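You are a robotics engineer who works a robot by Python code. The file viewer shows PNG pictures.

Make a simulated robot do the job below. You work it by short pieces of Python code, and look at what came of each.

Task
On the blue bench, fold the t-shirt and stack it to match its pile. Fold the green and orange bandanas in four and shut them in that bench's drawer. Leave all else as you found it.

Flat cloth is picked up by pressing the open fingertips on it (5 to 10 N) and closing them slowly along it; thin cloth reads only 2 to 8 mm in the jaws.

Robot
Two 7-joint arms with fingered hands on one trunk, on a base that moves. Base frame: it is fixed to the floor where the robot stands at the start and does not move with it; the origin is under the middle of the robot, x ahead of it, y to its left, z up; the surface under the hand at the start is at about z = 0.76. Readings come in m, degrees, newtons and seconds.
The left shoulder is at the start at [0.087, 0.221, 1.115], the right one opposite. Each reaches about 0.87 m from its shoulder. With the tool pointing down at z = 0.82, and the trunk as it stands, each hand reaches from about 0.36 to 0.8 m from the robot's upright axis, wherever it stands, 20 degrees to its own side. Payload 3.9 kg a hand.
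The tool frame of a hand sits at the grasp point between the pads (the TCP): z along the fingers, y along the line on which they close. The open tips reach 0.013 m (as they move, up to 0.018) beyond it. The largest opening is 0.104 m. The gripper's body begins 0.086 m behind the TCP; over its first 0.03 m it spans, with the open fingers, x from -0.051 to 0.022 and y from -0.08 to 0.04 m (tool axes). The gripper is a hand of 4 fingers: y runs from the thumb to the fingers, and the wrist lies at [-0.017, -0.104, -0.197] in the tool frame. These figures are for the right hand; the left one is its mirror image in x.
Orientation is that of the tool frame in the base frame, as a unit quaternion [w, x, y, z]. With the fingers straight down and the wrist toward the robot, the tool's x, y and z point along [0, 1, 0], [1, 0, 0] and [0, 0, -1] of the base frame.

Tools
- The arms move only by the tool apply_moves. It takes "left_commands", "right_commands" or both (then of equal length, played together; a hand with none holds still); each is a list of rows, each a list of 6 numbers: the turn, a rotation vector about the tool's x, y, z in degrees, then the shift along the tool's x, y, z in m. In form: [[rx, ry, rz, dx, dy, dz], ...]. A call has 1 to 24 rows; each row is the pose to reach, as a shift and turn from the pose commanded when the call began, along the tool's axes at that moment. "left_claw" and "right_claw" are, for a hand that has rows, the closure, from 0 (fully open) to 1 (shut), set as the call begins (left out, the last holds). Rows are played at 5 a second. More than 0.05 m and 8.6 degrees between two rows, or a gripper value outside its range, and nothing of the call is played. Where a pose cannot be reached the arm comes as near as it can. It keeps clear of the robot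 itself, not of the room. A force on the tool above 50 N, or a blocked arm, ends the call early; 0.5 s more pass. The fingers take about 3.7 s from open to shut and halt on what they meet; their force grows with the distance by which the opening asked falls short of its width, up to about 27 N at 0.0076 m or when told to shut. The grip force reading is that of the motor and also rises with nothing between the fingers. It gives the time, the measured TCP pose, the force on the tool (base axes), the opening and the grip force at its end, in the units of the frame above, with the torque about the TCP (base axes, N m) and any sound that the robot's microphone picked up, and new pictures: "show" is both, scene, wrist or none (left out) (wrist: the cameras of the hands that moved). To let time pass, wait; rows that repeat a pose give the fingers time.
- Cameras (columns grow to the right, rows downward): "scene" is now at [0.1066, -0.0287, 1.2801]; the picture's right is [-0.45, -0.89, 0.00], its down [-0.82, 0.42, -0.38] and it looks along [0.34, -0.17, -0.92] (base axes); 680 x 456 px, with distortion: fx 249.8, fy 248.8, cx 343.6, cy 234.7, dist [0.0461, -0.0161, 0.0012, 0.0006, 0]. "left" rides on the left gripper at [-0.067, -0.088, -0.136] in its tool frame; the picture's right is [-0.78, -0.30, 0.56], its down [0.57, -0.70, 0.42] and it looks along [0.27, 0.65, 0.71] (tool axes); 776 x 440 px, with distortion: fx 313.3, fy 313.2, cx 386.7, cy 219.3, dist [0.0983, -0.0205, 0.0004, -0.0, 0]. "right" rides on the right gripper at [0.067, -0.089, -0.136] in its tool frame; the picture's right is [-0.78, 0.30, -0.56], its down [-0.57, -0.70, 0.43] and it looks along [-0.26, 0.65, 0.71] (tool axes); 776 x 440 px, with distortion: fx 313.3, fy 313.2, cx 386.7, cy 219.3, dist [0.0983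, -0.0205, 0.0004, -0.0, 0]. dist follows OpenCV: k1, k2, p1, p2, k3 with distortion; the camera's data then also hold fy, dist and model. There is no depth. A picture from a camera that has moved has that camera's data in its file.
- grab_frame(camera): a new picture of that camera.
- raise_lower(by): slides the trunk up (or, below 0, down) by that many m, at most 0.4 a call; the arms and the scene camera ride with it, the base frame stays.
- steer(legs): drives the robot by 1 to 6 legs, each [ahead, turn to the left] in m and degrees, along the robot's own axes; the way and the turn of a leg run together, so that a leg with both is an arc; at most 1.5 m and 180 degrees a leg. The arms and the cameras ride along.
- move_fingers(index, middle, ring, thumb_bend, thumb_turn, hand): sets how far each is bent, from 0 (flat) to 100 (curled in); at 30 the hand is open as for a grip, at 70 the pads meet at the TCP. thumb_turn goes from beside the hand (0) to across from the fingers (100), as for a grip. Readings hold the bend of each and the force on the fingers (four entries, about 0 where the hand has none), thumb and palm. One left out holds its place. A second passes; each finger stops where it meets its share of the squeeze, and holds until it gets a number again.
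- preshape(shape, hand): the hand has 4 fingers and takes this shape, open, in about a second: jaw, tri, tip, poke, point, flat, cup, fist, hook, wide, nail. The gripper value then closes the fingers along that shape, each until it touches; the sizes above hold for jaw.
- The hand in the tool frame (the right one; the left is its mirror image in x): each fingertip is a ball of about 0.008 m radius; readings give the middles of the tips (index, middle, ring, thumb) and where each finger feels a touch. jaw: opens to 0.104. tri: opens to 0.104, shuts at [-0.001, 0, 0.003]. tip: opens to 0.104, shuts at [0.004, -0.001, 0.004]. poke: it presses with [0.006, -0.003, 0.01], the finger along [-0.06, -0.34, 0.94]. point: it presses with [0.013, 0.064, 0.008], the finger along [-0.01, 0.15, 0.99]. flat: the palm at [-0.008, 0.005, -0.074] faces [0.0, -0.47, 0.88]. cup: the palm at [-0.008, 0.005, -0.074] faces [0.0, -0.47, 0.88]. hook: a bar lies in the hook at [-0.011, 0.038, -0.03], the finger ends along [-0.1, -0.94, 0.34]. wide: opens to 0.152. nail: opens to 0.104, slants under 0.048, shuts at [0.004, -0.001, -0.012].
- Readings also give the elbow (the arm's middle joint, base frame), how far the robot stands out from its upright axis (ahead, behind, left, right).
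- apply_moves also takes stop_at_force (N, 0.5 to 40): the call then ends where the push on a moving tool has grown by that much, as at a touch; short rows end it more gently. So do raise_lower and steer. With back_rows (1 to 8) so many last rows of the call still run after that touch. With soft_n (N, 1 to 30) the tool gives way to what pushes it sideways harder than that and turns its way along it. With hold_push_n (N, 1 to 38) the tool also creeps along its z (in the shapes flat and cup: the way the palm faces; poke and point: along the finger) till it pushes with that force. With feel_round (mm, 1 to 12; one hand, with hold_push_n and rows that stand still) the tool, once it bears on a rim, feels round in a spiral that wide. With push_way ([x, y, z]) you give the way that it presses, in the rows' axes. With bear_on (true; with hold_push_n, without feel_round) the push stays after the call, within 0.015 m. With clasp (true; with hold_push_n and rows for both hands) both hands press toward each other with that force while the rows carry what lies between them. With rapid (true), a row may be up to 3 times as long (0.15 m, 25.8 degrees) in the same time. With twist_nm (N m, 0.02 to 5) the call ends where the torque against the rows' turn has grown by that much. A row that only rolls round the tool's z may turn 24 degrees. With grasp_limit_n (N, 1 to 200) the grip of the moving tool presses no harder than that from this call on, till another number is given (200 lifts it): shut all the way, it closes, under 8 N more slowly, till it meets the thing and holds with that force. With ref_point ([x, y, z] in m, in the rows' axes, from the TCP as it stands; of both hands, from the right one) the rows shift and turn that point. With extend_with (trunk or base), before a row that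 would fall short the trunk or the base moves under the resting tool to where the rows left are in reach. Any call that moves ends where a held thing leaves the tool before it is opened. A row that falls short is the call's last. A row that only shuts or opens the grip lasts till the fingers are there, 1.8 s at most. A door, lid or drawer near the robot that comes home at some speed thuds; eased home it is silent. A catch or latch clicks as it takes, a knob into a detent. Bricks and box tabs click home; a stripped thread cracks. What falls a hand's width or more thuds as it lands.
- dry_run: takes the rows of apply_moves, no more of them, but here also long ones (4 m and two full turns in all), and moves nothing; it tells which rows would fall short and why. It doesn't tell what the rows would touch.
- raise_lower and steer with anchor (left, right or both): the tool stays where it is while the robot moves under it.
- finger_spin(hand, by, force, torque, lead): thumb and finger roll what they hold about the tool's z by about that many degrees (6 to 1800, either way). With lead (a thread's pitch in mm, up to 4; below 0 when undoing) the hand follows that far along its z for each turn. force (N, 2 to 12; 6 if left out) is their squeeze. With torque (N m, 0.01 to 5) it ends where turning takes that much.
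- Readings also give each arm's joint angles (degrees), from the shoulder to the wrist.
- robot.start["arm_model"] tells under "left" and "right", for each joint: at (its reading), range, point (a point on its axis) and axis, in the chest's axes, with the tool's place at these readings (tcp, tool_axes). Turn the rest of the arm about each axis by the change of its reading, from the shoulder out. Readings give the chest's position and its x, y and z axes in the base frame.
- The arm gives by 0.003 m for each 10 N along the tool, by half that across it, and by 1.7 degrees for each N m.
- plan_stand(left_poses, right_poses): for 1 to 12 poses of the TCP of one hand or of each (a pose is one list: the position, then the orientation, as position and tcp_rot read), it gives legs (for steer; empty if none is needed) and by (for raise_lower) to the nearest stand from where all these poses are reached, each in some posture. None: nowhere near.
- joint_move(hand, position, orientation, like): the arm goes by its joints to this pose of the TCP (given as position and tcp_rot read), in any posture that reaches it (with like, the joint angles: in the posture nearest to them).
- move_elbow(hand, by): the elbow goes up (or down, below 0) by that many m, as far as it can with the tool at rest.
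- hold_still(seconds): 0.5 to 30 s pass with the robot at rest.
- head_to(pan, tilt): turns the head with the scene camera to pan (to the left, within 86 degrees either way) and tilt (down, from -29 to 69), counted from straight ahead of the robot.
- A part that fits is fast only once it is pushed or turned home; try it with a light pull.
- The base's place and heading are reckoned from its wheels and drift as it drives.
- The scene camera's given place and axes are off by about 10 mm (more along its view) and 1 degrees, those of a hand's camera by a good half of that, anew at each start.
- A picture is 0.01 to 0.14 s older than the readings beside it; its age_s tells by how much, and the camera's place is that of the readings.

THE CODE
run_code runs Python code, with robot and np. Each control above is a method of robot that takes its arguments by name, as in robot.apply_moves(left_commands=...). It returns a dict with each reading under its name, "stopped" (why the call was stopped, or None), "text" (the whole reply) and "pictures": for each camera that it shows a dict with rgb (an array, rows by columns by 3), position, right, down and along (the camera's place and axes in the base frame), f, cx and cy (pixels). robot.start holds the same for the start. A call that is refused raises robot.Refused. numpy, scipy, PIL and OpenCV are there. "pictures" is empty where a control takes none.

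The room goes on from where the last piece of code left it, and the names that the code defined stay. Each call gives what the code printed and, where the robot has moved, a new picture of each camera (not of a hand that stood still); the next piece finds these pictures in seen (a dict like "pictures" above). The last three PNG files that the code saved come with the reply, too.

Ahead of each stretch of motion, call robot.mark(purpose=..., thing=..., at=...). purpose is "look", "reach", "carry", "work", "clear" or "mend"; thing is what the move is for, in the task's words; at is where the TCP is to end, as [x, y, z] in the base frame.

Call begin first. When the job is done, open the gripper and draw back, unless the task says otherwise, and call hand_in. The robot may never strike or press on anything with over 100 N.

Request:
begin()

```text
The code runs in /workdir/runs/start0.
t: 0.0
left_position: [0.506, -0.0015, 0.8833]
left_tcp_rot: [0.0, 0.707, 0.707, 0.002]
left_wrist_force: [0.0, 0.0, 0.0]
left_wrist_torque: [0.0, 0.0, 0.0]
left_finger_gap: 0.1036
left_gripper_force: 0.0
left_shape: jaw
left_bend: [30.0, 30.0, 30.0, 30.0, 98.0]
left_finger forces: [0.0, 0.0, 0.1, 0.0, 0.0, 0.0]
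left_fingertips: [[-0.0116, 0.0595, 0.0032], [0.0108, 0.0599, 0.0034], [0.0351, 0.0596, -0.0003], [0.0008, -0.0603, 0.0011]]
left_joint angles: [53.8, 38.6, -62.1, 124.6, 29.6, -98.1, 82.7]
left_elbow: [0.32, 0.343, 0.9919]
right_position: [0.3909, -0.3877, 0.8471]
right_tcp_rot: [0.002, 0.705, 0.709, 0.001]
right_wrist_force: [0.0, 0.0, 0.0]
right_wrist_torque: [0.0, 0.0, 0.0]
right_finger_gap: 0.1036
right_gripper_force: 0.0
right_shape: jaw
right_bend: [30.0, 30.0, 30.0, 30.0, 98.0]
right_finger forces: [0.0, 0.1, 0.1, 0.1, 0.1, 0.0]
right_fingertips: [[0.0119, 0.0593, 0.0028], [-0.0114, 0.0591, 0.0048], [-0.0355, 0.0589, 0.0], [0.0001, -0.0605, 0.0012]]
right_joint angles: [7.4, -11.3, 33.6, 140.5, 7.4, -108.5, -30.4]
right_elbow: [0.131, -0.1809, 0.825]
trunk travel left (down, up): [-0.559, 0.381]
robot x, y, heading: [0.0027, -0.0, 0.1]
stands out: [0.58, 0.24, 0.41, 0.45]
chest position: [0.0002, -0.0001, 1.1065]
chest axes: [[1.0, 0.0, -0.0001], [0.0, 1.0, 0.0], [0.0001, 0.0, 1.0]]
head pan, tilt: [-26.9, 67.6]
at 0 s; pictures: scene, right, left
```

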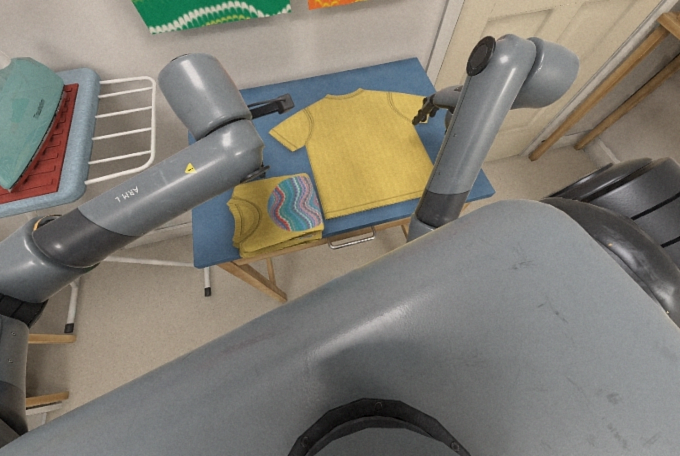

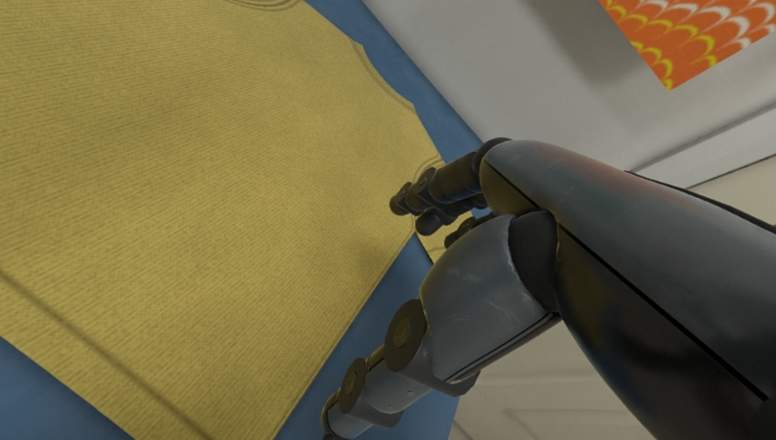

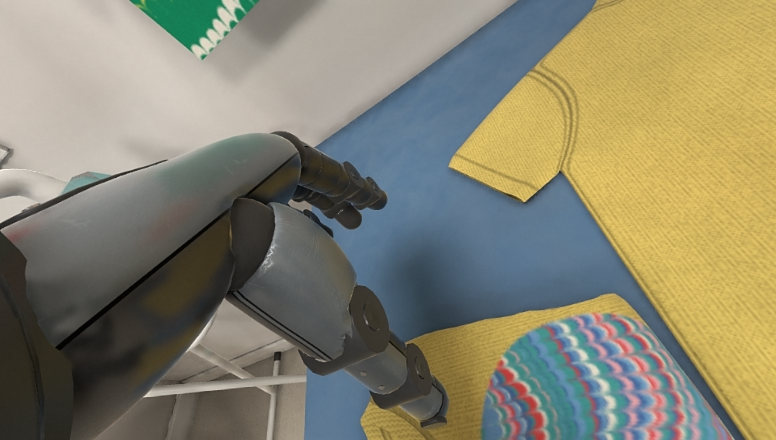

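```python
import numpy as np, cv2
from PIL import Image
print(robot.start.keys())
for k,v in robot.start.items():
    if k not in ('pictures','text'): print(k, v)
p=robot.start['pictures']
for c in p:
    print(c,{k:v for k,v in p[c].items() if k!='rgb'})
im=p['scene']['rgb']
Image.fromarray(im).resize((2040,1368),Image.LANCZOS).save('s0.png')
```

```text
dict_keys(['stopped', 'text', 't', 'left_position', 'left_tcp_rot', 'left_wrist_force', 'left_wrist_torque', 'left_finger_gap', 'left_gripper_force', 'left_shape', 'left_bend', 'left_finger forces', 'left_fingertips', 'left_joint angles', 'left_elbow', 'right_position', 'right_tcp_rot', 'right_wrist_force', 'right_wrist_torque', 'right_finger_gap', 'right_gripper_force', 'right_shape', 'right_bend', 'right_finger forces', 'right_fingertips', 'right_joint angles', 'right_elbow', 'trunk travel left (down, up)', 'robot x, y, heading', 'stands out', 'chest position', 'chest axes', 'head pan, tilt', 'pictures', 'arm_model'])
stopped None
t 0.0
left_position [0.506, -0.0015, 0.8833]
left_tcp_rot [0.0, 0.707, 0.707, 0.002]
left_wrist_force [0.0, 0.0, 0.0]
left_wrist_torque [0.0, 0.0, 0.0]
left_finger_gap 0.1036
left_gripper_force 0.0
left_shape jaw
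left_bend [30.0, 30.0, 30.0, 30.0, 98.0]
left_finger forces [0.0, 0.0, 0.1, 0.0, 0.0, 0.0]
left_fingertips [[-0.0116, 0.0595, 0.0032], [0.0108, 0.0599, 0.0034], [0.0351, 0.0596, -0.0003], [0.0008, -0.0603, 0.0011]]
left_joint angles [53.8, 38.6, -62.1, 124.6, 29.6, -98.1, 82.7]
left_elbow [0.32, 0.343, 0.9919]
right_position [0.3909, -0.3877, 0.8471]
right_tcp_rot [0.002, 0.705, 0.709, 0.001]
right_wrist_force [0.0, 0.0, 0.0]
right_wrist_torque [0.0, 0.0, 0.0]
right_finger_gap 0.1036
right_gripper_force 0.0
right_shape jaw
right_bend [30.0, 30.0, 30.0, 30.0, 98.0]
right_finger forces [0.0, 0.1, 0.1, 0.1, 0.1, 0.0]
right_fingertips [[0.0119, 0.0593, 0.0028], [-0.0114, 0.0591, 0.0048], [-0.0355, 0.0589, 0.0], [0.0001, -0.0605, 0.0012]]
right_joint angles [7.4, -11.3, 33.6, 140.5, 7.4, -108.5, -30.4]
right_elbow [0.131, -0.1809, 0.825]
trunk travel left (down, up) [-0.559, 0.381]
robot x, y, heading [0.0027, -0.0, 0.1]
stands out [0.58, 0.24, 0.41, 0.45]
chest position [0.0002, -0.0001, 1.1065]
chest axes [[1.0, 0.0, -0.0001], [0.0, 1.0, 0.0], [0.0001, 0.0, 1.0]]
head pan, tilt [-26.9, 67.6]
arm_model {'left': {'at': [53.76, 38.57, -62.11, 124.59, 29.62, -98.09, 82.72], 'range': [[-66.0, 170.0], [-23.0, 147.0], [-147.0, 147.0], [2.0, 144.0], [-164.0, 164.0], [-115.0, 115.0], [-172.0, 172.0]], 'point': [[0.0698, 0.1536, 0.0001], [0.0864, 0.2206, 0.0081], [0.1516, 0.2649, -0.0282], [0.3196, 0.3433, -0.1147], [0.3487, 0.2344, -0.106], [0.401, 0.0143, -0.0264], [0.4342, 0.0145, -0.0703]], 'axis': [[0.0, -0.9554, -0.2955], [0.5911, -0.2383, 0.7706], [-0.7511, -0.511, 0.4181], [-0.3848, -0.1757, -0.9061], [-0.0153, 0.9828, -0.1841], [-0.7907, -0.1246, -0.5995], [-0.6038, -0.0032, 0.7971]], 'slides': [False, False, False, False, False, False, False], 'tcp': [0.5059, -0.0017, -0.2228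], 'tool_axes': [[-0.0002, 1.0, 0.0039], [1.0, 0.0002, 0.0025], [0.0025, 0.0039, -1.0]]}, 'right': {'at': [7.45, -11.29, 33.59, 140.48, 7.4, -108.55, -30.45], 'range': [[-66.0, 170.0], [-23.0, 147.0], [-147.0, 147.0], [2.0, 144.0], [-164.0, 164.0], [-115.0, 115.0], [-172.0, 172.0]], 'point': [[0.0698, -0.1535, 0.0001], [0.0725, -0.223, 0.0003], [0.0824, -0.2058, -0.0842], [0.1311, -0.1809, -0.2814], [0.2031, -0.2409, -0.2182], [0.2851, -0.4048, -0.0634], [0.3184, -0.4046, -0.1071]], 'axis': [[0.0, -0.9553, 0.2956], [-0.9915, -0.0383, -0.124], [0.1141, 0.1979, -0.9736], [-0.4971, -0.8371, -0.2284], [0.4593, -0.4772, 0.7492], [-0.3982, -0.8645, -0.3066], [0.6066, 0.0025, -0.795]], 'slides': [False, False, False, False, False, False, False], 'tcp': [0.3906, -0.3876, -0.2593], 'tool_axes': [[-0.0053, 1.0, -0.001], [1.0, 0.0053, 0.0061], [0.0061, -0.0009, -1.0]]}}
scene {'position': array([ 0.1066, -0.0287,  1.2801]), 'right': array([-0.453 , -0.8915,  0.    ]), 'down': array([-0.8241,  0.4187, -0.3814]), 'along': array([ 0.34  , -0.1728, -0.9244]), 'f': 249.8, 'cx': 343.6, 'cy': 234.7, 'fy': 248.8, 'dist': array([ 0.0461, -0.0161,  0.0012,  0.0006,  0.    ]), 'model': 'radial', 'age_s': 0.044}
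right {'position': array([ 0.3009, -0.3199,  0.9822]), 'right': array([ 0.2973, -0.7738,  0.5592]), 'down': array([-0.696 , -0.5767, -0.4279]), 'along': array([ 0.6535, -0.262 , -0.7101]), 'f': 313.3, 'cx': 386.7, 'cy': 219.3, 'fy': 313.2, 'dist': array([ 0.0983, -0.0205,  0.0004, -0.    ,  0.    ]), 'model': 'radial', 'age_s': 0.017}
left {'position': array([ 0.4176, -0.0688,  1.0189]), 'right': array([-0.295 , -0.7736, -0.5609]), 'down': array([-0.7006,  0.5743, -0.4236]), 'along': array([ 0.6498,  0.2681, -0.7113]), 'f': 313.3, 'cx': 386.7, 'cy': 219.3, 'fy': 313.2, 'dist': array([ 0.0983, -0.0205,  0.0004, -0.    ,  0.    ]), 'model': 'radial', 'age_s': 0.02}
at 0 s; pictures: none, as the robot has not moved
```

View /workdir/runs/start0/s0.png

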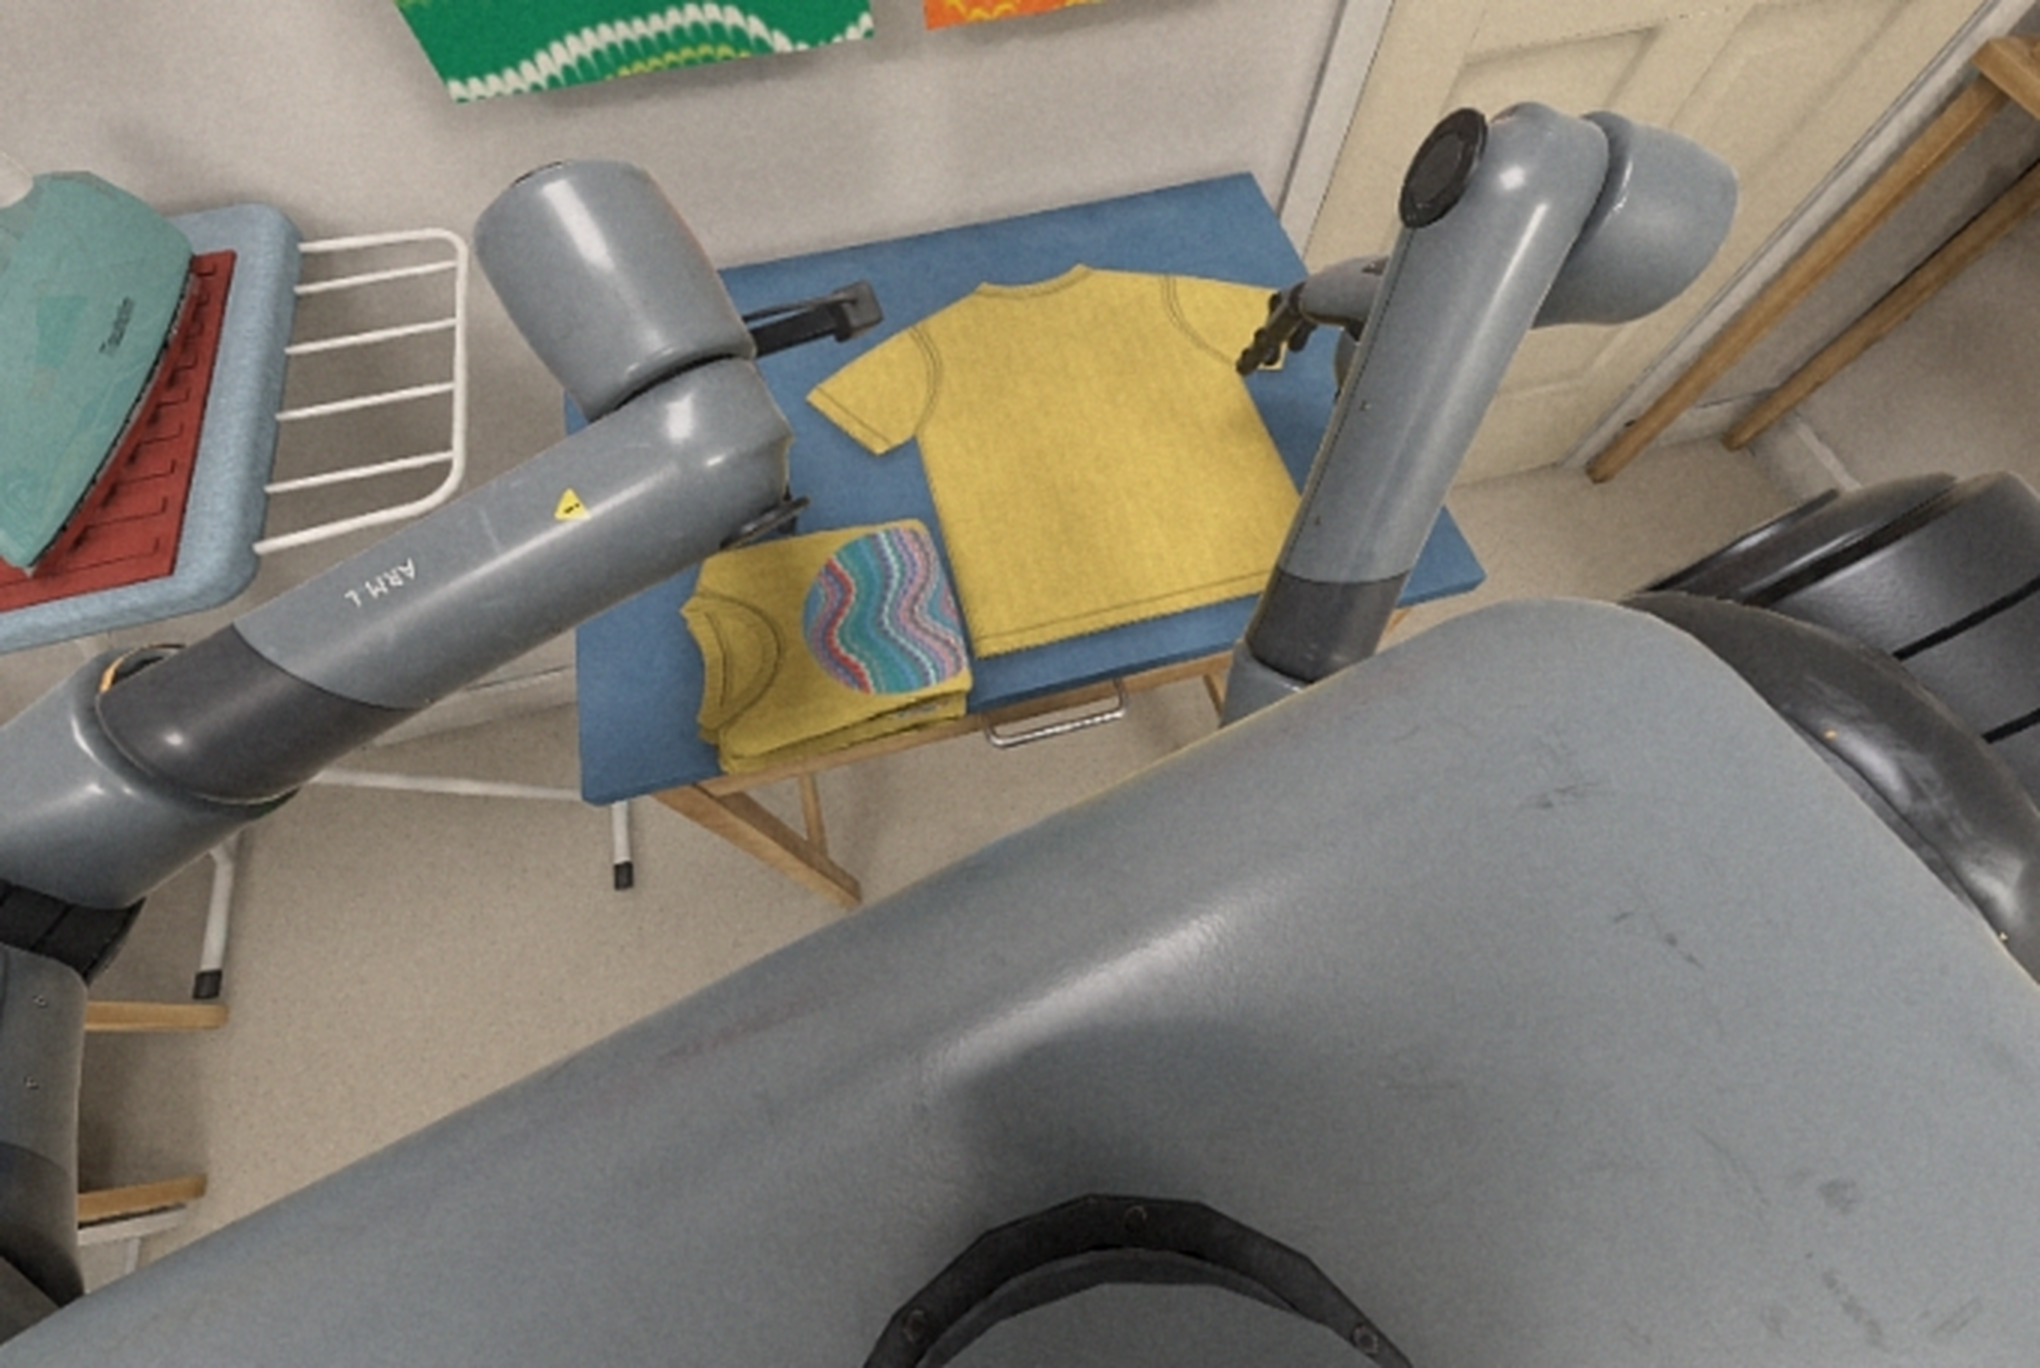

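```python
S0=robot.start['pictures']
def save(pic,name,scale=2,crop=None):
    im=pic['rgb'] if isinstance(pic,dict) else pic
    if crop: im=im[crop[1]:crop[3],crop[0]:crop[2]]
    Image.fromarray(np.ascontiguousarray(im)).resize((int(im.shape[1]*scale),int(im.shape[0]*scale)),Image.LANCZOS).save(name)
def K(p): return np.array([[p['f'],0,p['cx']],[0,p.get('fy',p['f']),p['cy']],[0,0,1.]])
def Rm(p): return np.stack([p['right'],p['down'],p['along']],1)
def ray(p,u,v):
    n=cv2.undistortPointsIter(np.array([[[u,v]]],float),K(p),np.array(p['dist'],float),None,None,(3,50,1e-9))[0,0]
    d=Rm(p)@np.array([n[0],n[1],1.]); return d/np.linalg.norm(d)
def onz(p,u,v,z=0.76):
    d=ray(p,u,v); o=np.array(p['position']); return o+d*(z-o[2])/d[2]
def proj(p,X):
    X=np.atleast_2d(np.array(X,float)); c=(X-np.array(p['position']))@Rm(p)
    uv,_=cv2.projectPoints(c,np.zeros(3),np.zeros(3),K(p),np.array(p['dist'],float)); return uv[:,0]
def tri(obs):
    A=np.zeros((3,3));b=np.zeros(3)
    for p,u,v in obs:
        d=ray(p,u,v);M=np.eye(3)-np.outer(d,d);A+=M;b+=M@np.array(p['position'])
    X=np.linalg.solve(A,b)
    return X,[float(np.linalg.norm(np.cross(X-np.array(p['position']),ray(p,u,v)))) for p,u,v in obs]
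np.set_printoptions(precision=4,suppress=True)
for n,(u,v) in dict(bl=(582,795),br=(1484,572),fr=(1252,172),fl=(565,300)).items():
    print(n,onz(S0['scene'],u/3,v/3))
robot.mark(purpose='look',thing='green and orange bandanas')
r=robot.head_to(pan=-15,tilt=22)
S1=r['pictures']['scene']
save(S1,'s1.png',2.5)
print(r['text'])
```

```text
bl [0.3795 0.1879 0.76  ]
br [ 0.2366 -0.4996  0.76  ]
fr [ 0.7281 -0.601   0.76  ]
fl [0.8655 0.0778 0.76  ]
t: 1.5
left_position: [0.506, -0.0015, 0.8833]
left_tcp_rot: [0.0, 0.707, 0.707, 0.002]
left_wrist_force: [-0.1, -0.1, 0.1]
left_wrist_torque: [0.02, -0.01, 0.01]
left_finger_gap: 0.1036
left_gripper_force: 0.0
left_shape: jaw
left_bend: [30.0, 30.0, 30.0, 30.0, 98.0]
left_finger forces: [0.0, 0.0, 0.0, 0.0, 0.0, 0.1]
left_fingertips: [[-0.0116, 0.0595, 0.0032], [0.0108, 0.0599, 0.0034], [0.0351, 0.0596, -0.0003], [0.0008, -0.0603, 0.0011]]
left_joint angles: [53.8, 38.6, -62.1, 124.6, 29.6, -98.1, 82.7]
left_elbow: [0.32, 0.343, 0.9919]
right_position: [0.3908, -0.3877, 0.8471]
right_tcp_rot: [0.002, 0.705, 0.709, 0.002]
right_wrist_force: [-0.1, 0.1, 0.1]
right_wrist_torque: [-0.01, 0.0, -0.01]
right_finger_gap: 0.1036
right_gripper_force: 0.0
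right_shape: jaw
right_bend: [30.0, 30.0, 30.0, 30.0, 98.0]
right_finger forces: [0.0, 0.1, 0.0, 0.1, 0.0, 0.1]
right_fingertips: [[0.0119, 0.0593, 0.0028], [-0.0114, 0.0591, 0.0048], [-0.0355, 0.0589, 0.0], [0.0001, -0.0605, 0.0012]]
right_joint angles: [7.4, -11.3, 33.6, 140.5, 7.4, -108.6, -30.4]
right_elbow: [0.131, -0.1809, 0.825]
trunk travel left (down, up): [-0.559, 0.381]
robot x, y, heading: [0.0027, -0.0, 0.1]
stands out: [0.58, 0.24, 0.41, 0.45]
chest position: [0.0002, -0.0001, 1.1065]
chest axes: [[1.0, 0.0, -0.0001], [0.0, 1.0, 0.0], [0.0001, 0.0, 1.0]]
head pan, tilt: [-15.1, 22.1]
at 2 s; pictures: scene, s1.png
```

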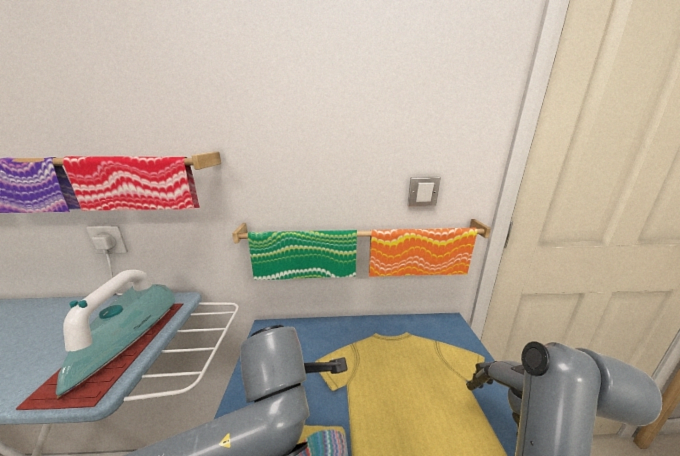

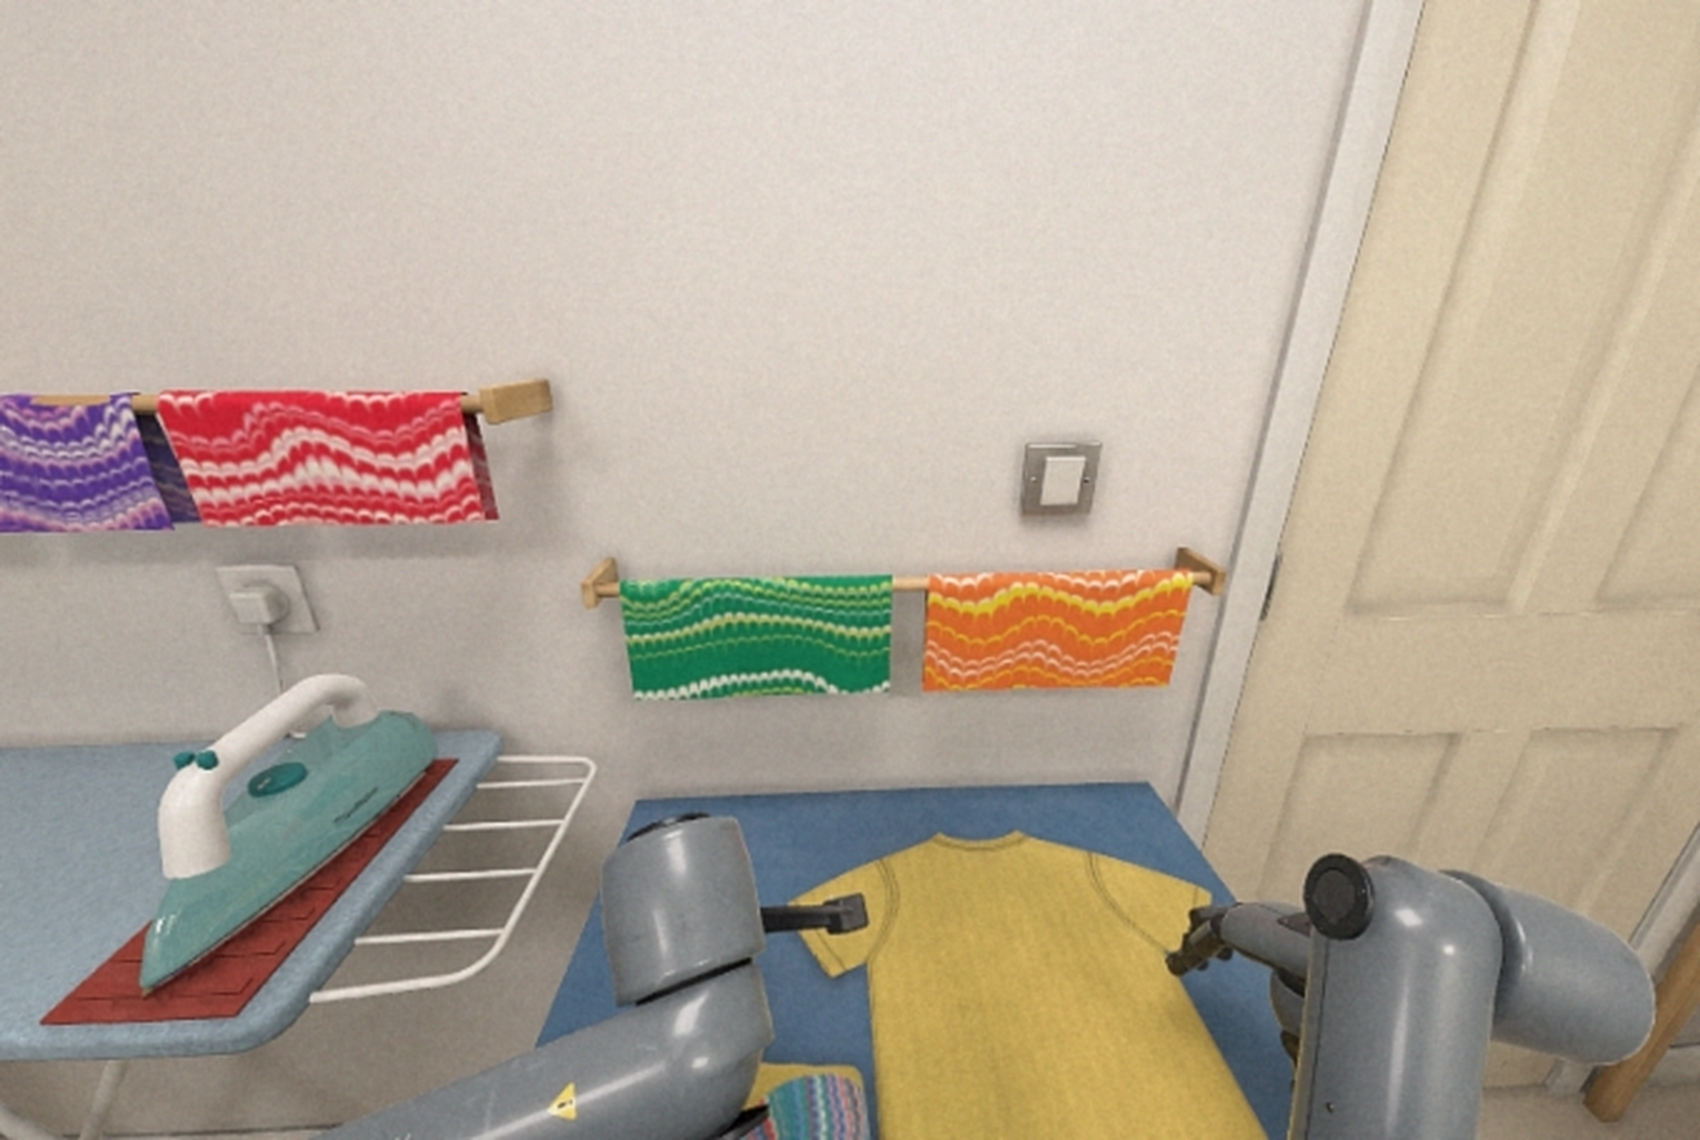

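```python
th=np.radians(-11.8)
EX=np.array([np.cos(th),np.sin(th),0]);EY=np.array([-np.sin(th),np.cos(th),0]);EZ=np.array([0,0,1.])
def B(a,b,z): return a*EX+b*EY+z*EZ   # bench-aligned coordinates, same origin
def toB(X): X=np.array(X); return np.array([X@EX,X@EY,X[2]])
def ortho(p,z=0.76,a=(0.25,0.9),b=(-0.52,0.33),res=0.0007,grid=True,name=None):
    A=np.arange(a[1],a[0],-res);Bb=np.arange(b[1],b[0],-res)
    AA,BB=np.meshgrid(A,Bb,indexing='ij')
    P=AA[...,None]*EX+BB[...,None]*EY+z*EZ
    c=(P-np.array(p['position']))@Rm(p)
    x=c[...,0]/c[...,2];y=c[...,1]/c[...,2];r2=x*x+y*y;k1,k2,p1,p2,k3=p['dist']
    f=1+k1*r2+k2*r2*r2
    u=p['f']*(x*f+2*p1*x*y+p2*(r2+2*x*x))+p['cx'];v=p['fy']*(y*f+p1*(r2+2*y*y)+2*p2*x*y)+p['cy']
    bad=(c[...,2]<0.02)|(r2>3.2);u[bad]=-10;v[bad]=-10
    im=cv2.remap(p['rgb'],u.astype(np.float32),v.astype(np.float32),cv2.INTER_CUBIC)
    if grid:
        ov=im.copy()
        for t in np.arange(np.ceil(a[0]/.05)*.05,a[1],.05):
            i=int(round((a[1]-t)/res));cv2.line(ov,(0,i),(im.shape[1],i),(255,255,255),1)
        for t in np.arange(np.ceil(b[0]/.05)*.05,b[1],.05):
            j=int(round((b[1]-t)/res));cv2.line(ov,(j,0),(j,im.shape[0]),(255,255,255),1)
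        im=cv2.addWeighted(im,.7,ov,.3,0)
        for t in np.arange(np.ceil(a[0]/.05)*.05,a[1],.05):
            i=int(round((a[1]-t)/res));cv2.putText(im,'%.2f'%t,(2,i-2),0,.45,(255,0,0),1)
        for t in np.arange(np.ceil(b[0]/.05)*.05,b[1],.05):
            j=int(round((b[1]-t)/res));cv2.putText(im,'%.2f'%t,(j+2,12),0,.45,(255,0,0),1)
    if name: Image.fromarray(im).save(name)
    return im
ortho(S0['scene'],name='o0.png');ortho(S0['left'],name='o1.png');ortho(S0['right'],name='o2.png')
print('sleeve corner',tri([(S0['scene'],807/3,397/3),(S0['left'],449,166)]))
print('sleeve corner2',tri([(S0['scene'],880/3,454/3),(S0['left'],525,202)]))
X,e=tri([(S0['scene'],873/3,37/3),(S0['left'],202,60),(S1,890/2.5,692/2.5)]);print('green br',X,toB(X),e)
X,e=tri([(S0['right'],671,90),(S1,1170/2.5,686/2.5)]);print('orange br',X,toB(X),e)
```

```text
sleeve corner (array([ 0.5608, -0.069 ,  0.8581]), [0.007597020944824215, 0.007597020944824156])
sleeve corner2 (array([ 0.5742, -0.1069,  0.7544]), [0.01038629932720734, 0.01038629932720734])
green br [ 0.4508 -0.1126  1.0871] [ 0.4643 -0.018   1.0871] [0.027515539763825928, 0.08739893383899819, 0.06392162810350167]
orange br [ 0.6831 -0.5488  0.9603] [ 0.7809 -0.3975  0.9603] [0.0024098586688134247, 0.0024098586688134993]
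at 2 s; pictures: o0.png, o1.png, o2.png
```

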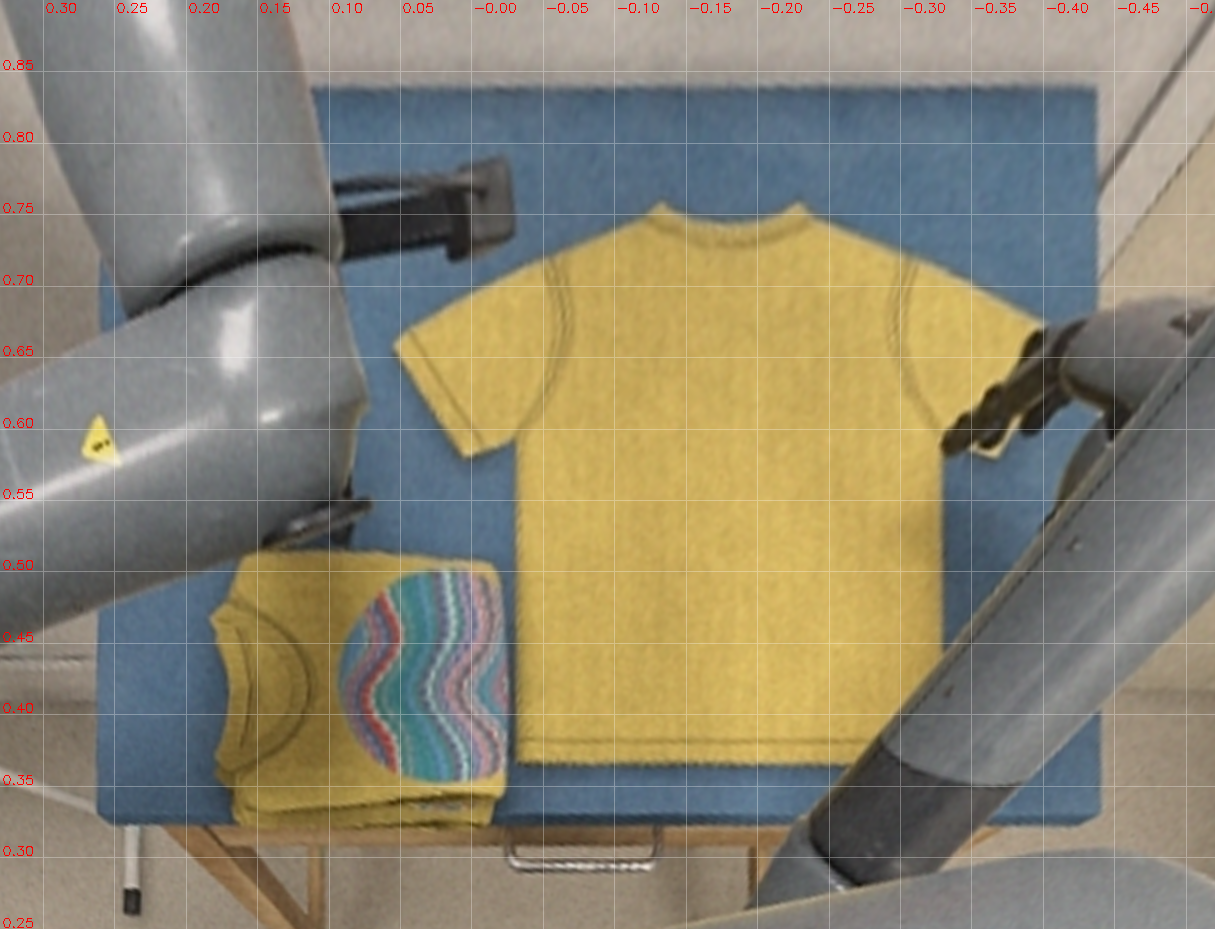

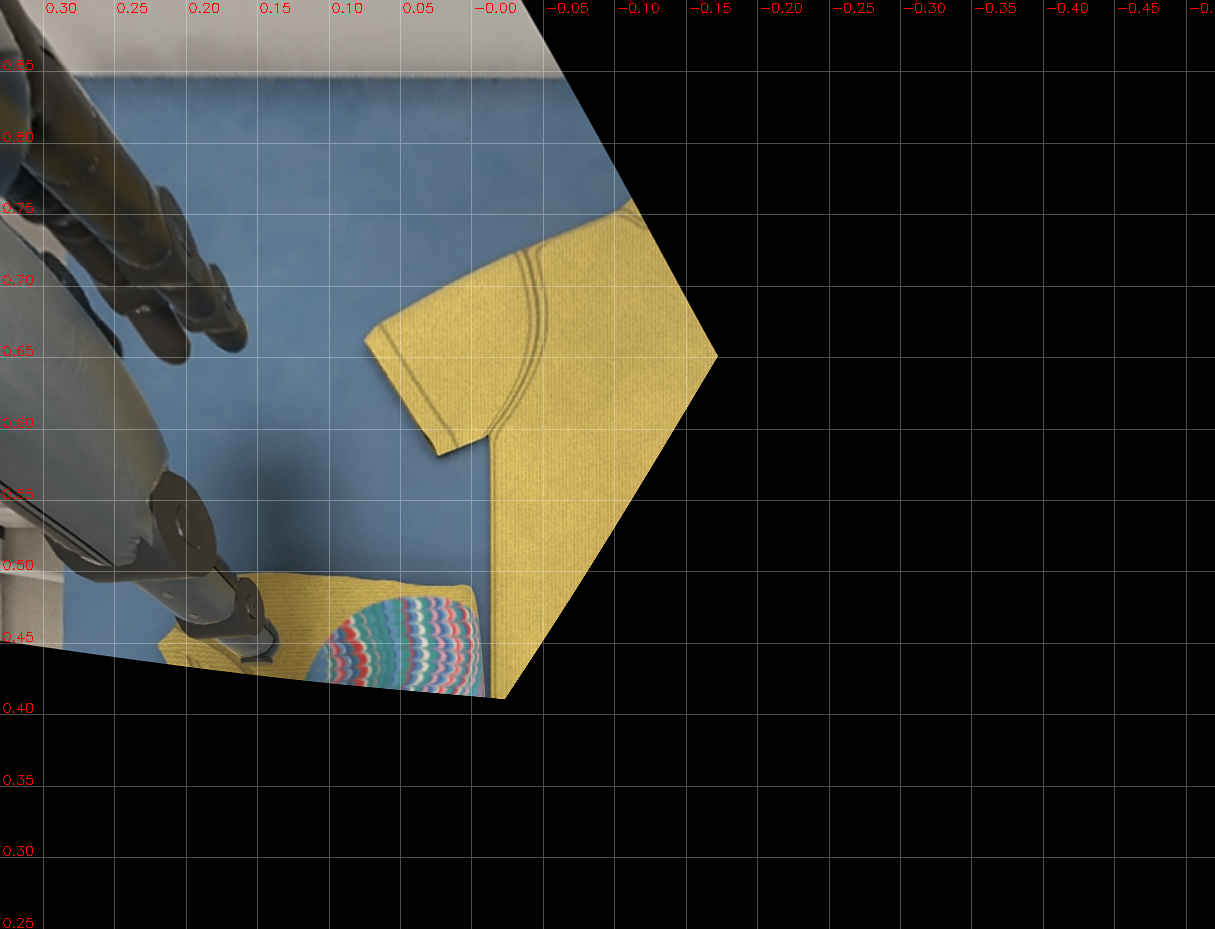

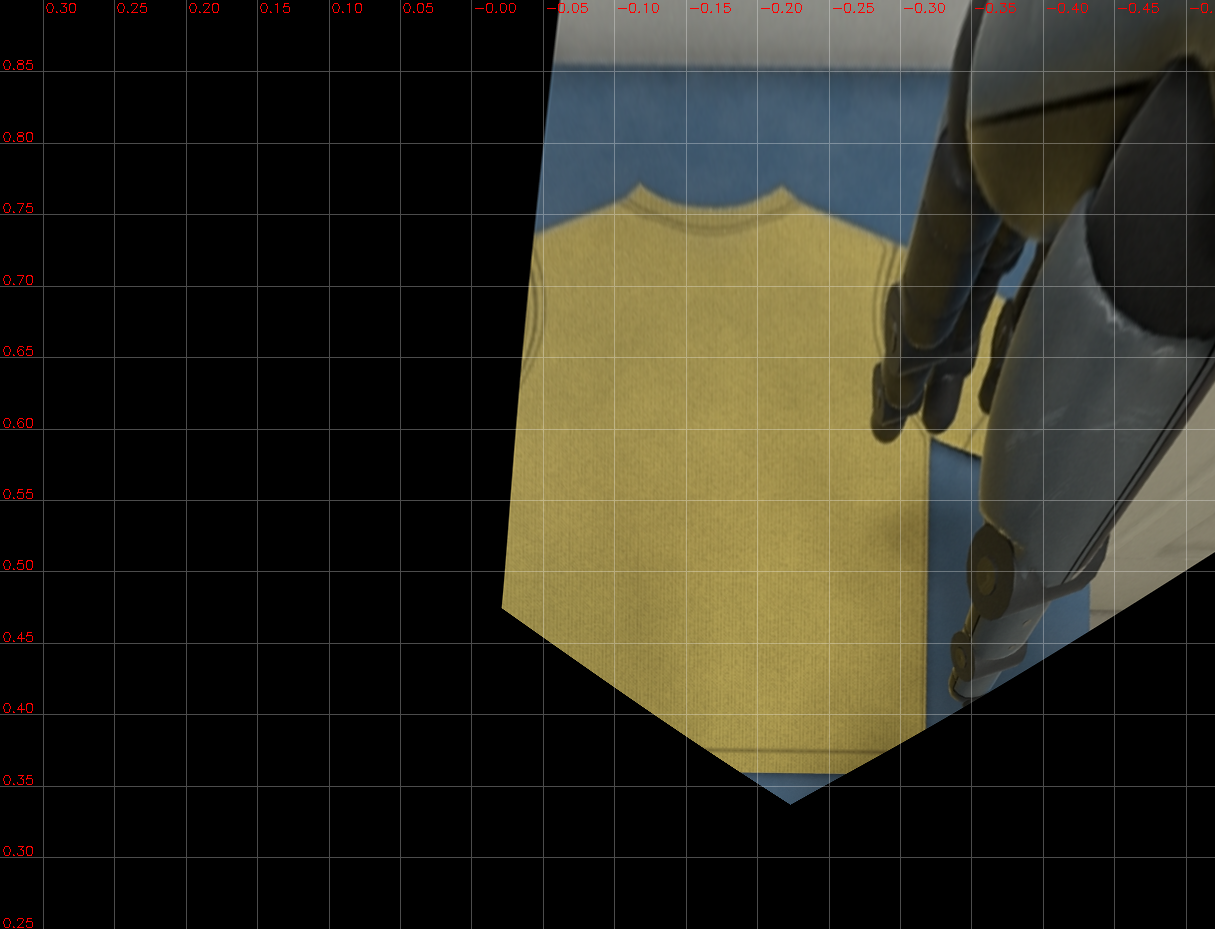

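```python
save(S0['scene'],'a.png',8,(205,155,395,275))
save(S0['left'],'b.png',3.5,(340,100,776,440))
save(S1,'c.png',6,(220,200,500,330))
```

```text
at 2 s; pictures: a.png, b.png, c.png
```

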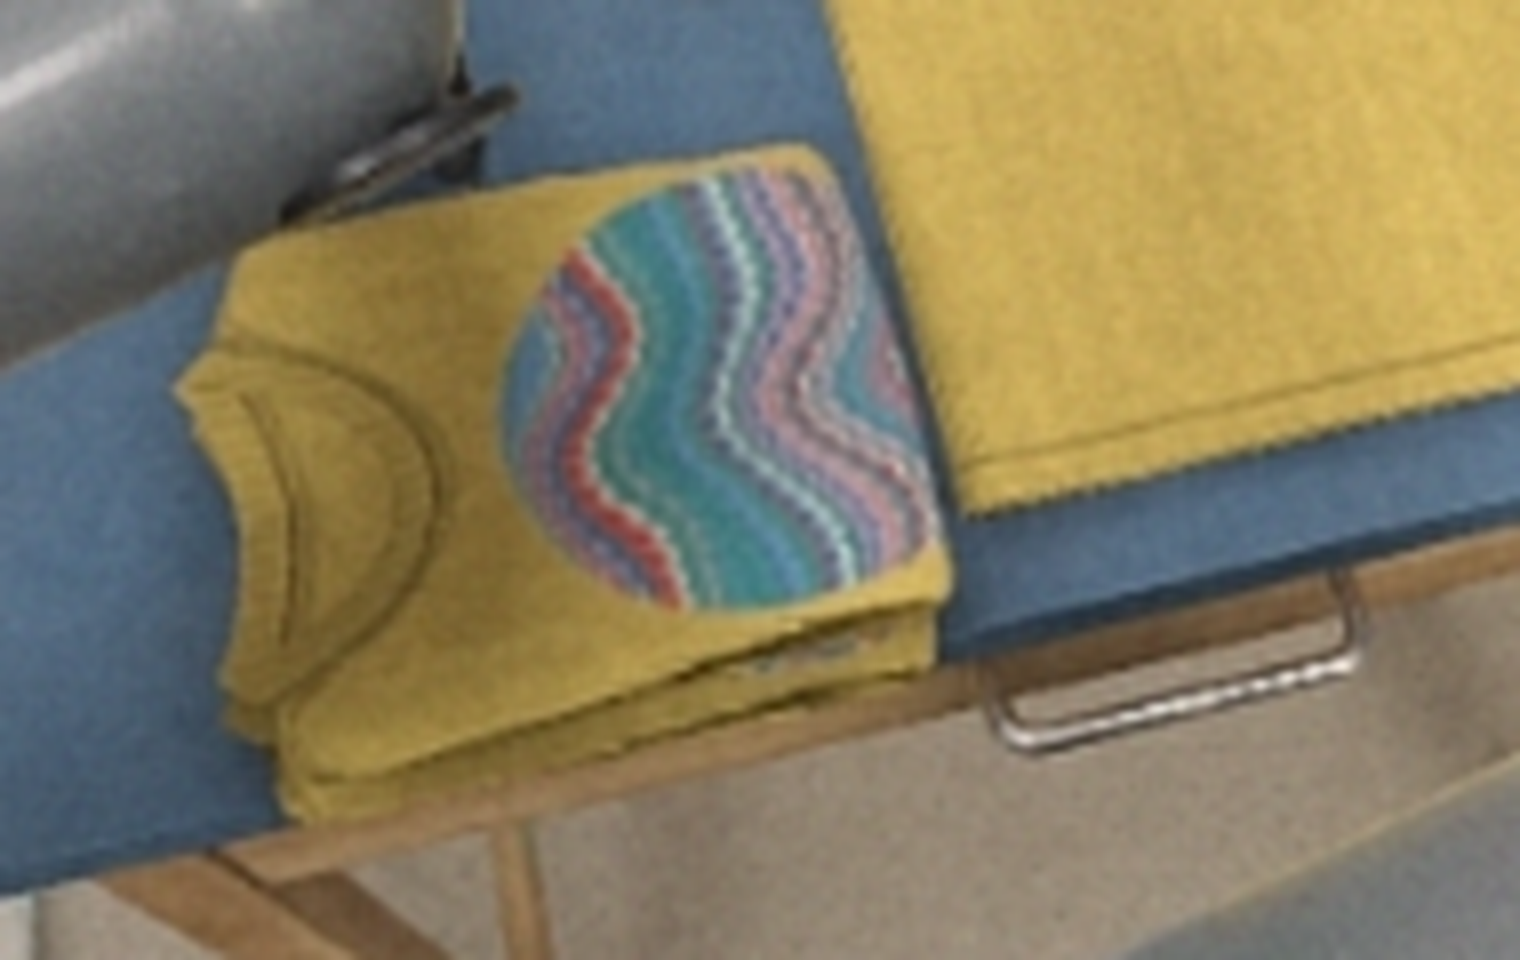

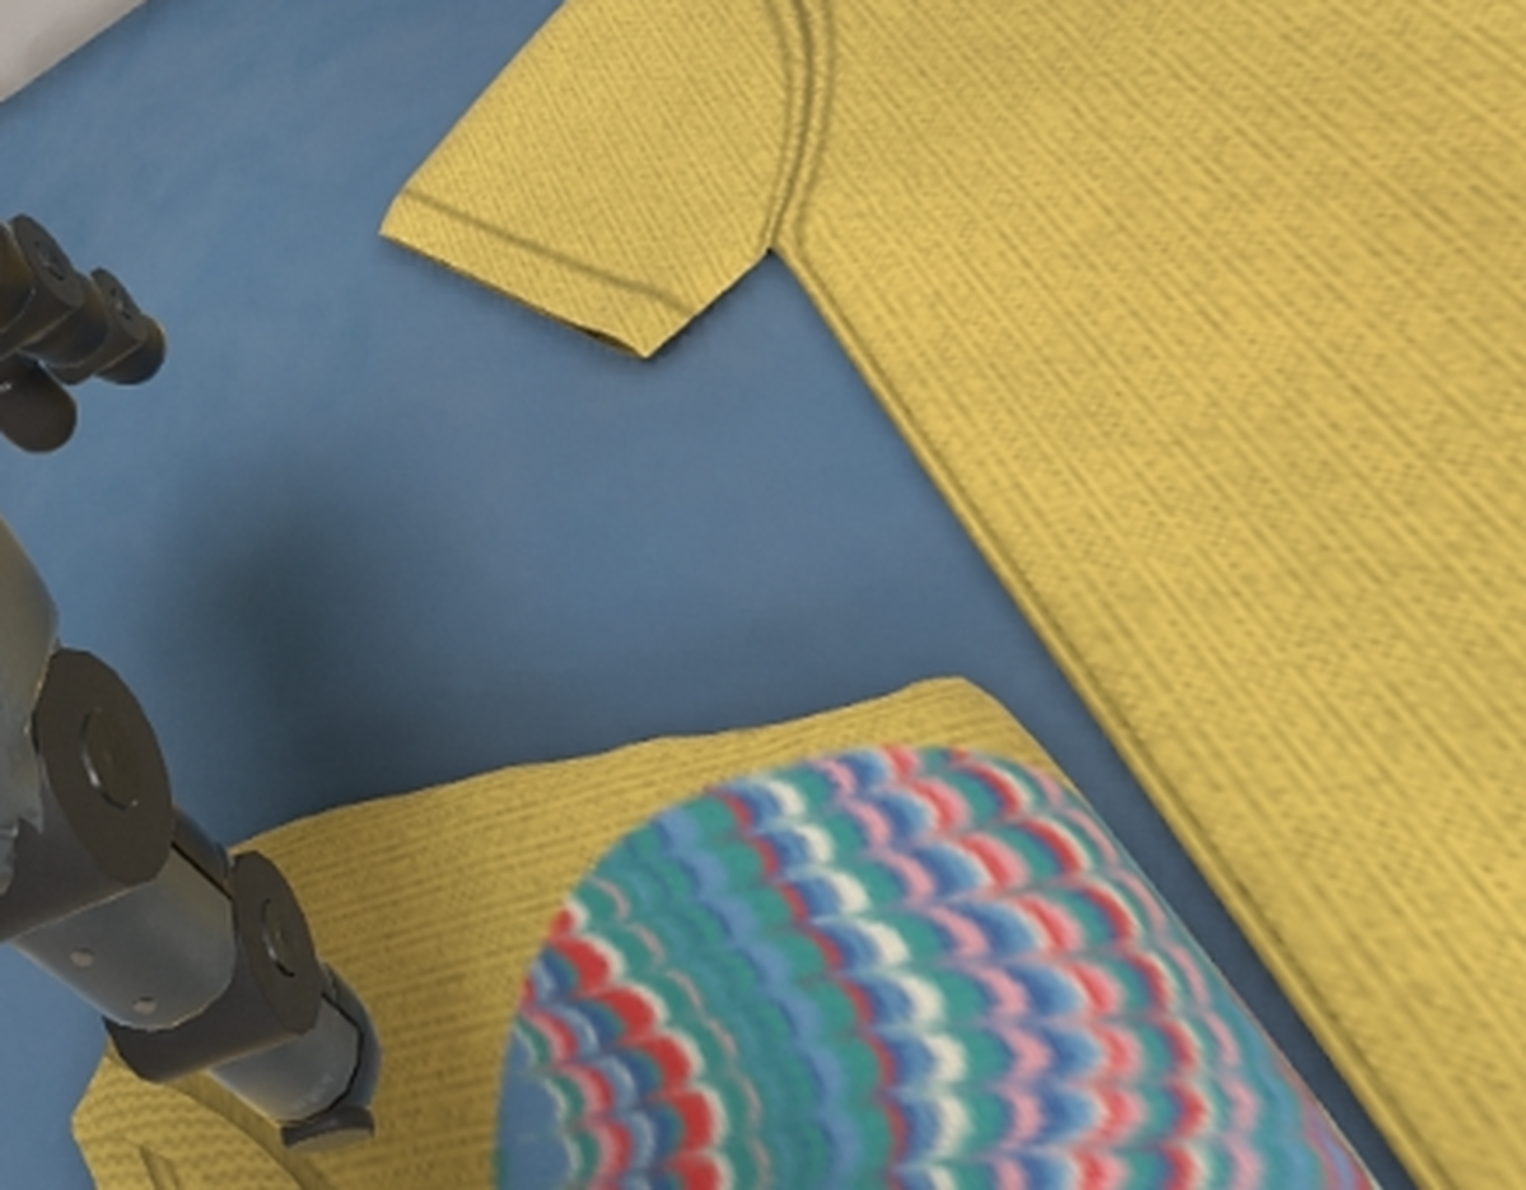

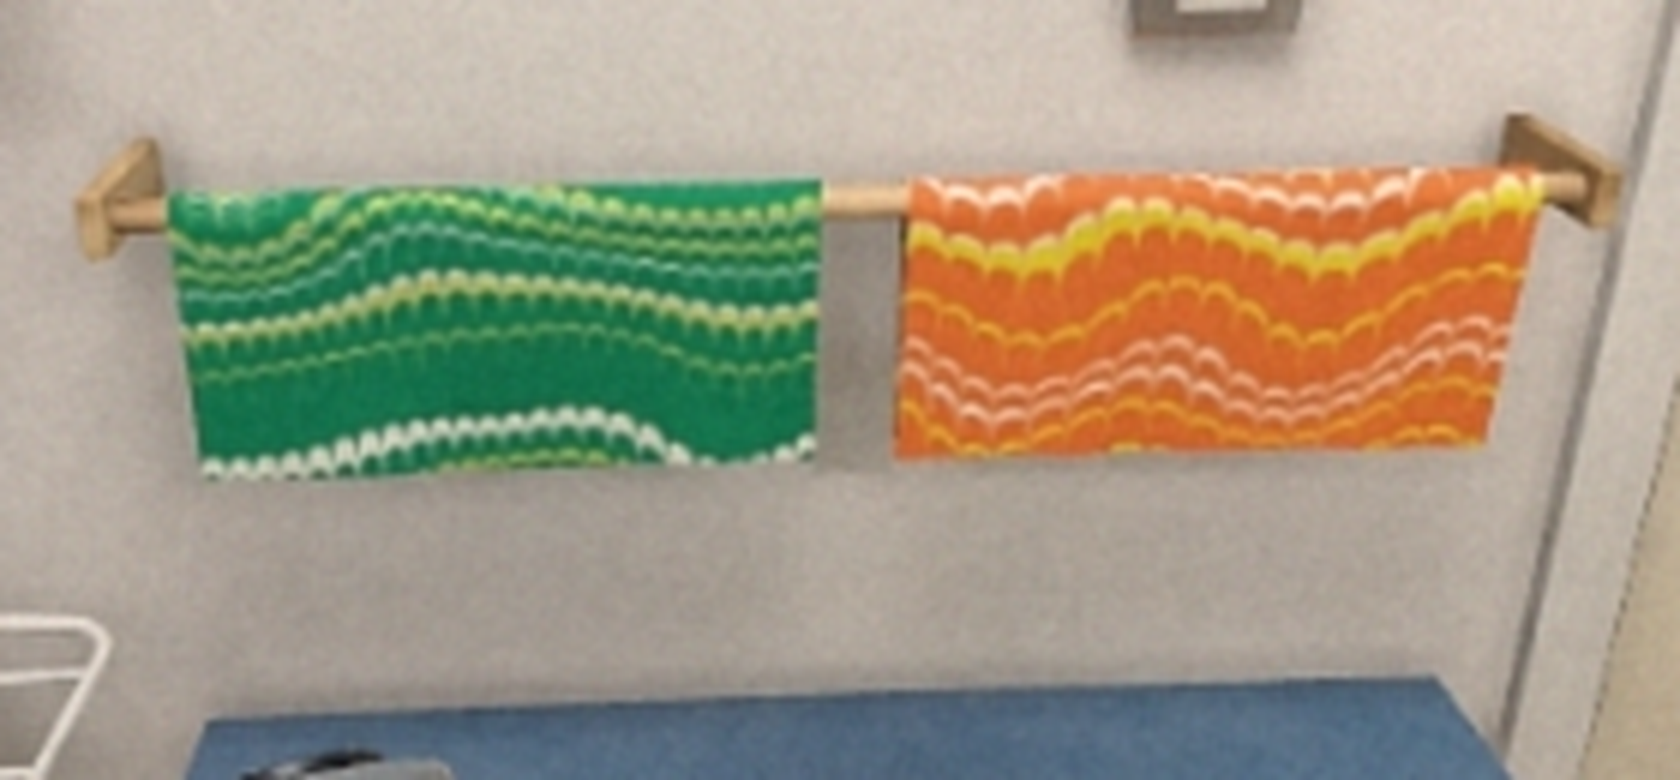

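```python
print(S1['position'],S1['right'],S1['down'],S1['along'])
for n,a,b in [('rack far rung R',(462/3,262/3),(594/2.5,779/2.5)),('rack rung3 R',(460/3,322/3),(568/2.5,823/2.5)),('rack rung4',(460/3,385/3),(540/2.5,871/2.5)),('rack rung5',(458/3,456/3),(503/2.5,933/2.5)),('rack near L',(257/3,549/3),(312/2.5,1000/2.5)),('mat far R',(236/3,252/3),(459/2.5,759/2.5)),('mat near R',(172/3,572/3),(238/2.5,1016/2.5)),('bench FR',(1252/3,172/3),(1148/2.5,783/2.5)),('green br',(873/3,37/3),(890/2.5,692/2.5)),('green bl',(453/3,102/3),(635/2.5,699/2.5)),('orange bl',(925/3,30/3),(923/2.5,691/2.5))]:
    X,e=tri([(S0['scene'],*a),(S1,*b)]);print(n,toB(X),np.round(e,4))
X,e=tri([(S0['scene'],453/3,102/3),(S0['left'],202,60),(S1,635/2.5,699/2.5)]);print('green bl',toB(X),e)
save(S0['scene'],'a.png',7,(255,45,500,230))
save(S0['right'],'b.png',2.5)
save(S0['left'],'c.png',2.5)
```

```text
[ 0.1533 -0.0279  1.3512] [-0.2606 -0.9654  0.    ] [-0.3638  0.0982 -0.9263] [ 0.8943 -0.2414 -0.3768]
rack far rung R [0.8786 0.3297 0.7789] [0.0028 0.0028]
rack rung3 R [0.7843 0.3254 0.7903] [0.0007 0.0007]
rack rung4 [0.7208 0.3325 0.7813] [0.0007 0.0007]
rack rung5 [0.6466 0.3377 0.7775] [0.0021 0.0021]
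rack near L [0.5767 0.4671 0.7929] [0.0013 0.0013]
mat far R [0.9153 0.5161 0.7958] [0.0013 0.0013]
mat near R [0.5483 0.4981 0.8172] [0.0015 0.0015]
bench FR [ 0.9335 -0.4968  0.6897] [0.001 0.001]
green br [ 0.8781 -0.0785  0.9023] [0.0009 0.0009]
green bl [0.9098 0.2678 0.885 ] [0.0007 0.0007]
orange bl [ 0.8831 -0.1237  0.8992] [0.0013 0.0013]
green bl [0.769  0.2236 0.9601] [0.006374080105876057, 0.009449397388454525, 0.010899772613495146]
at 2 s; pictures: a.png, b.png, c.png
```

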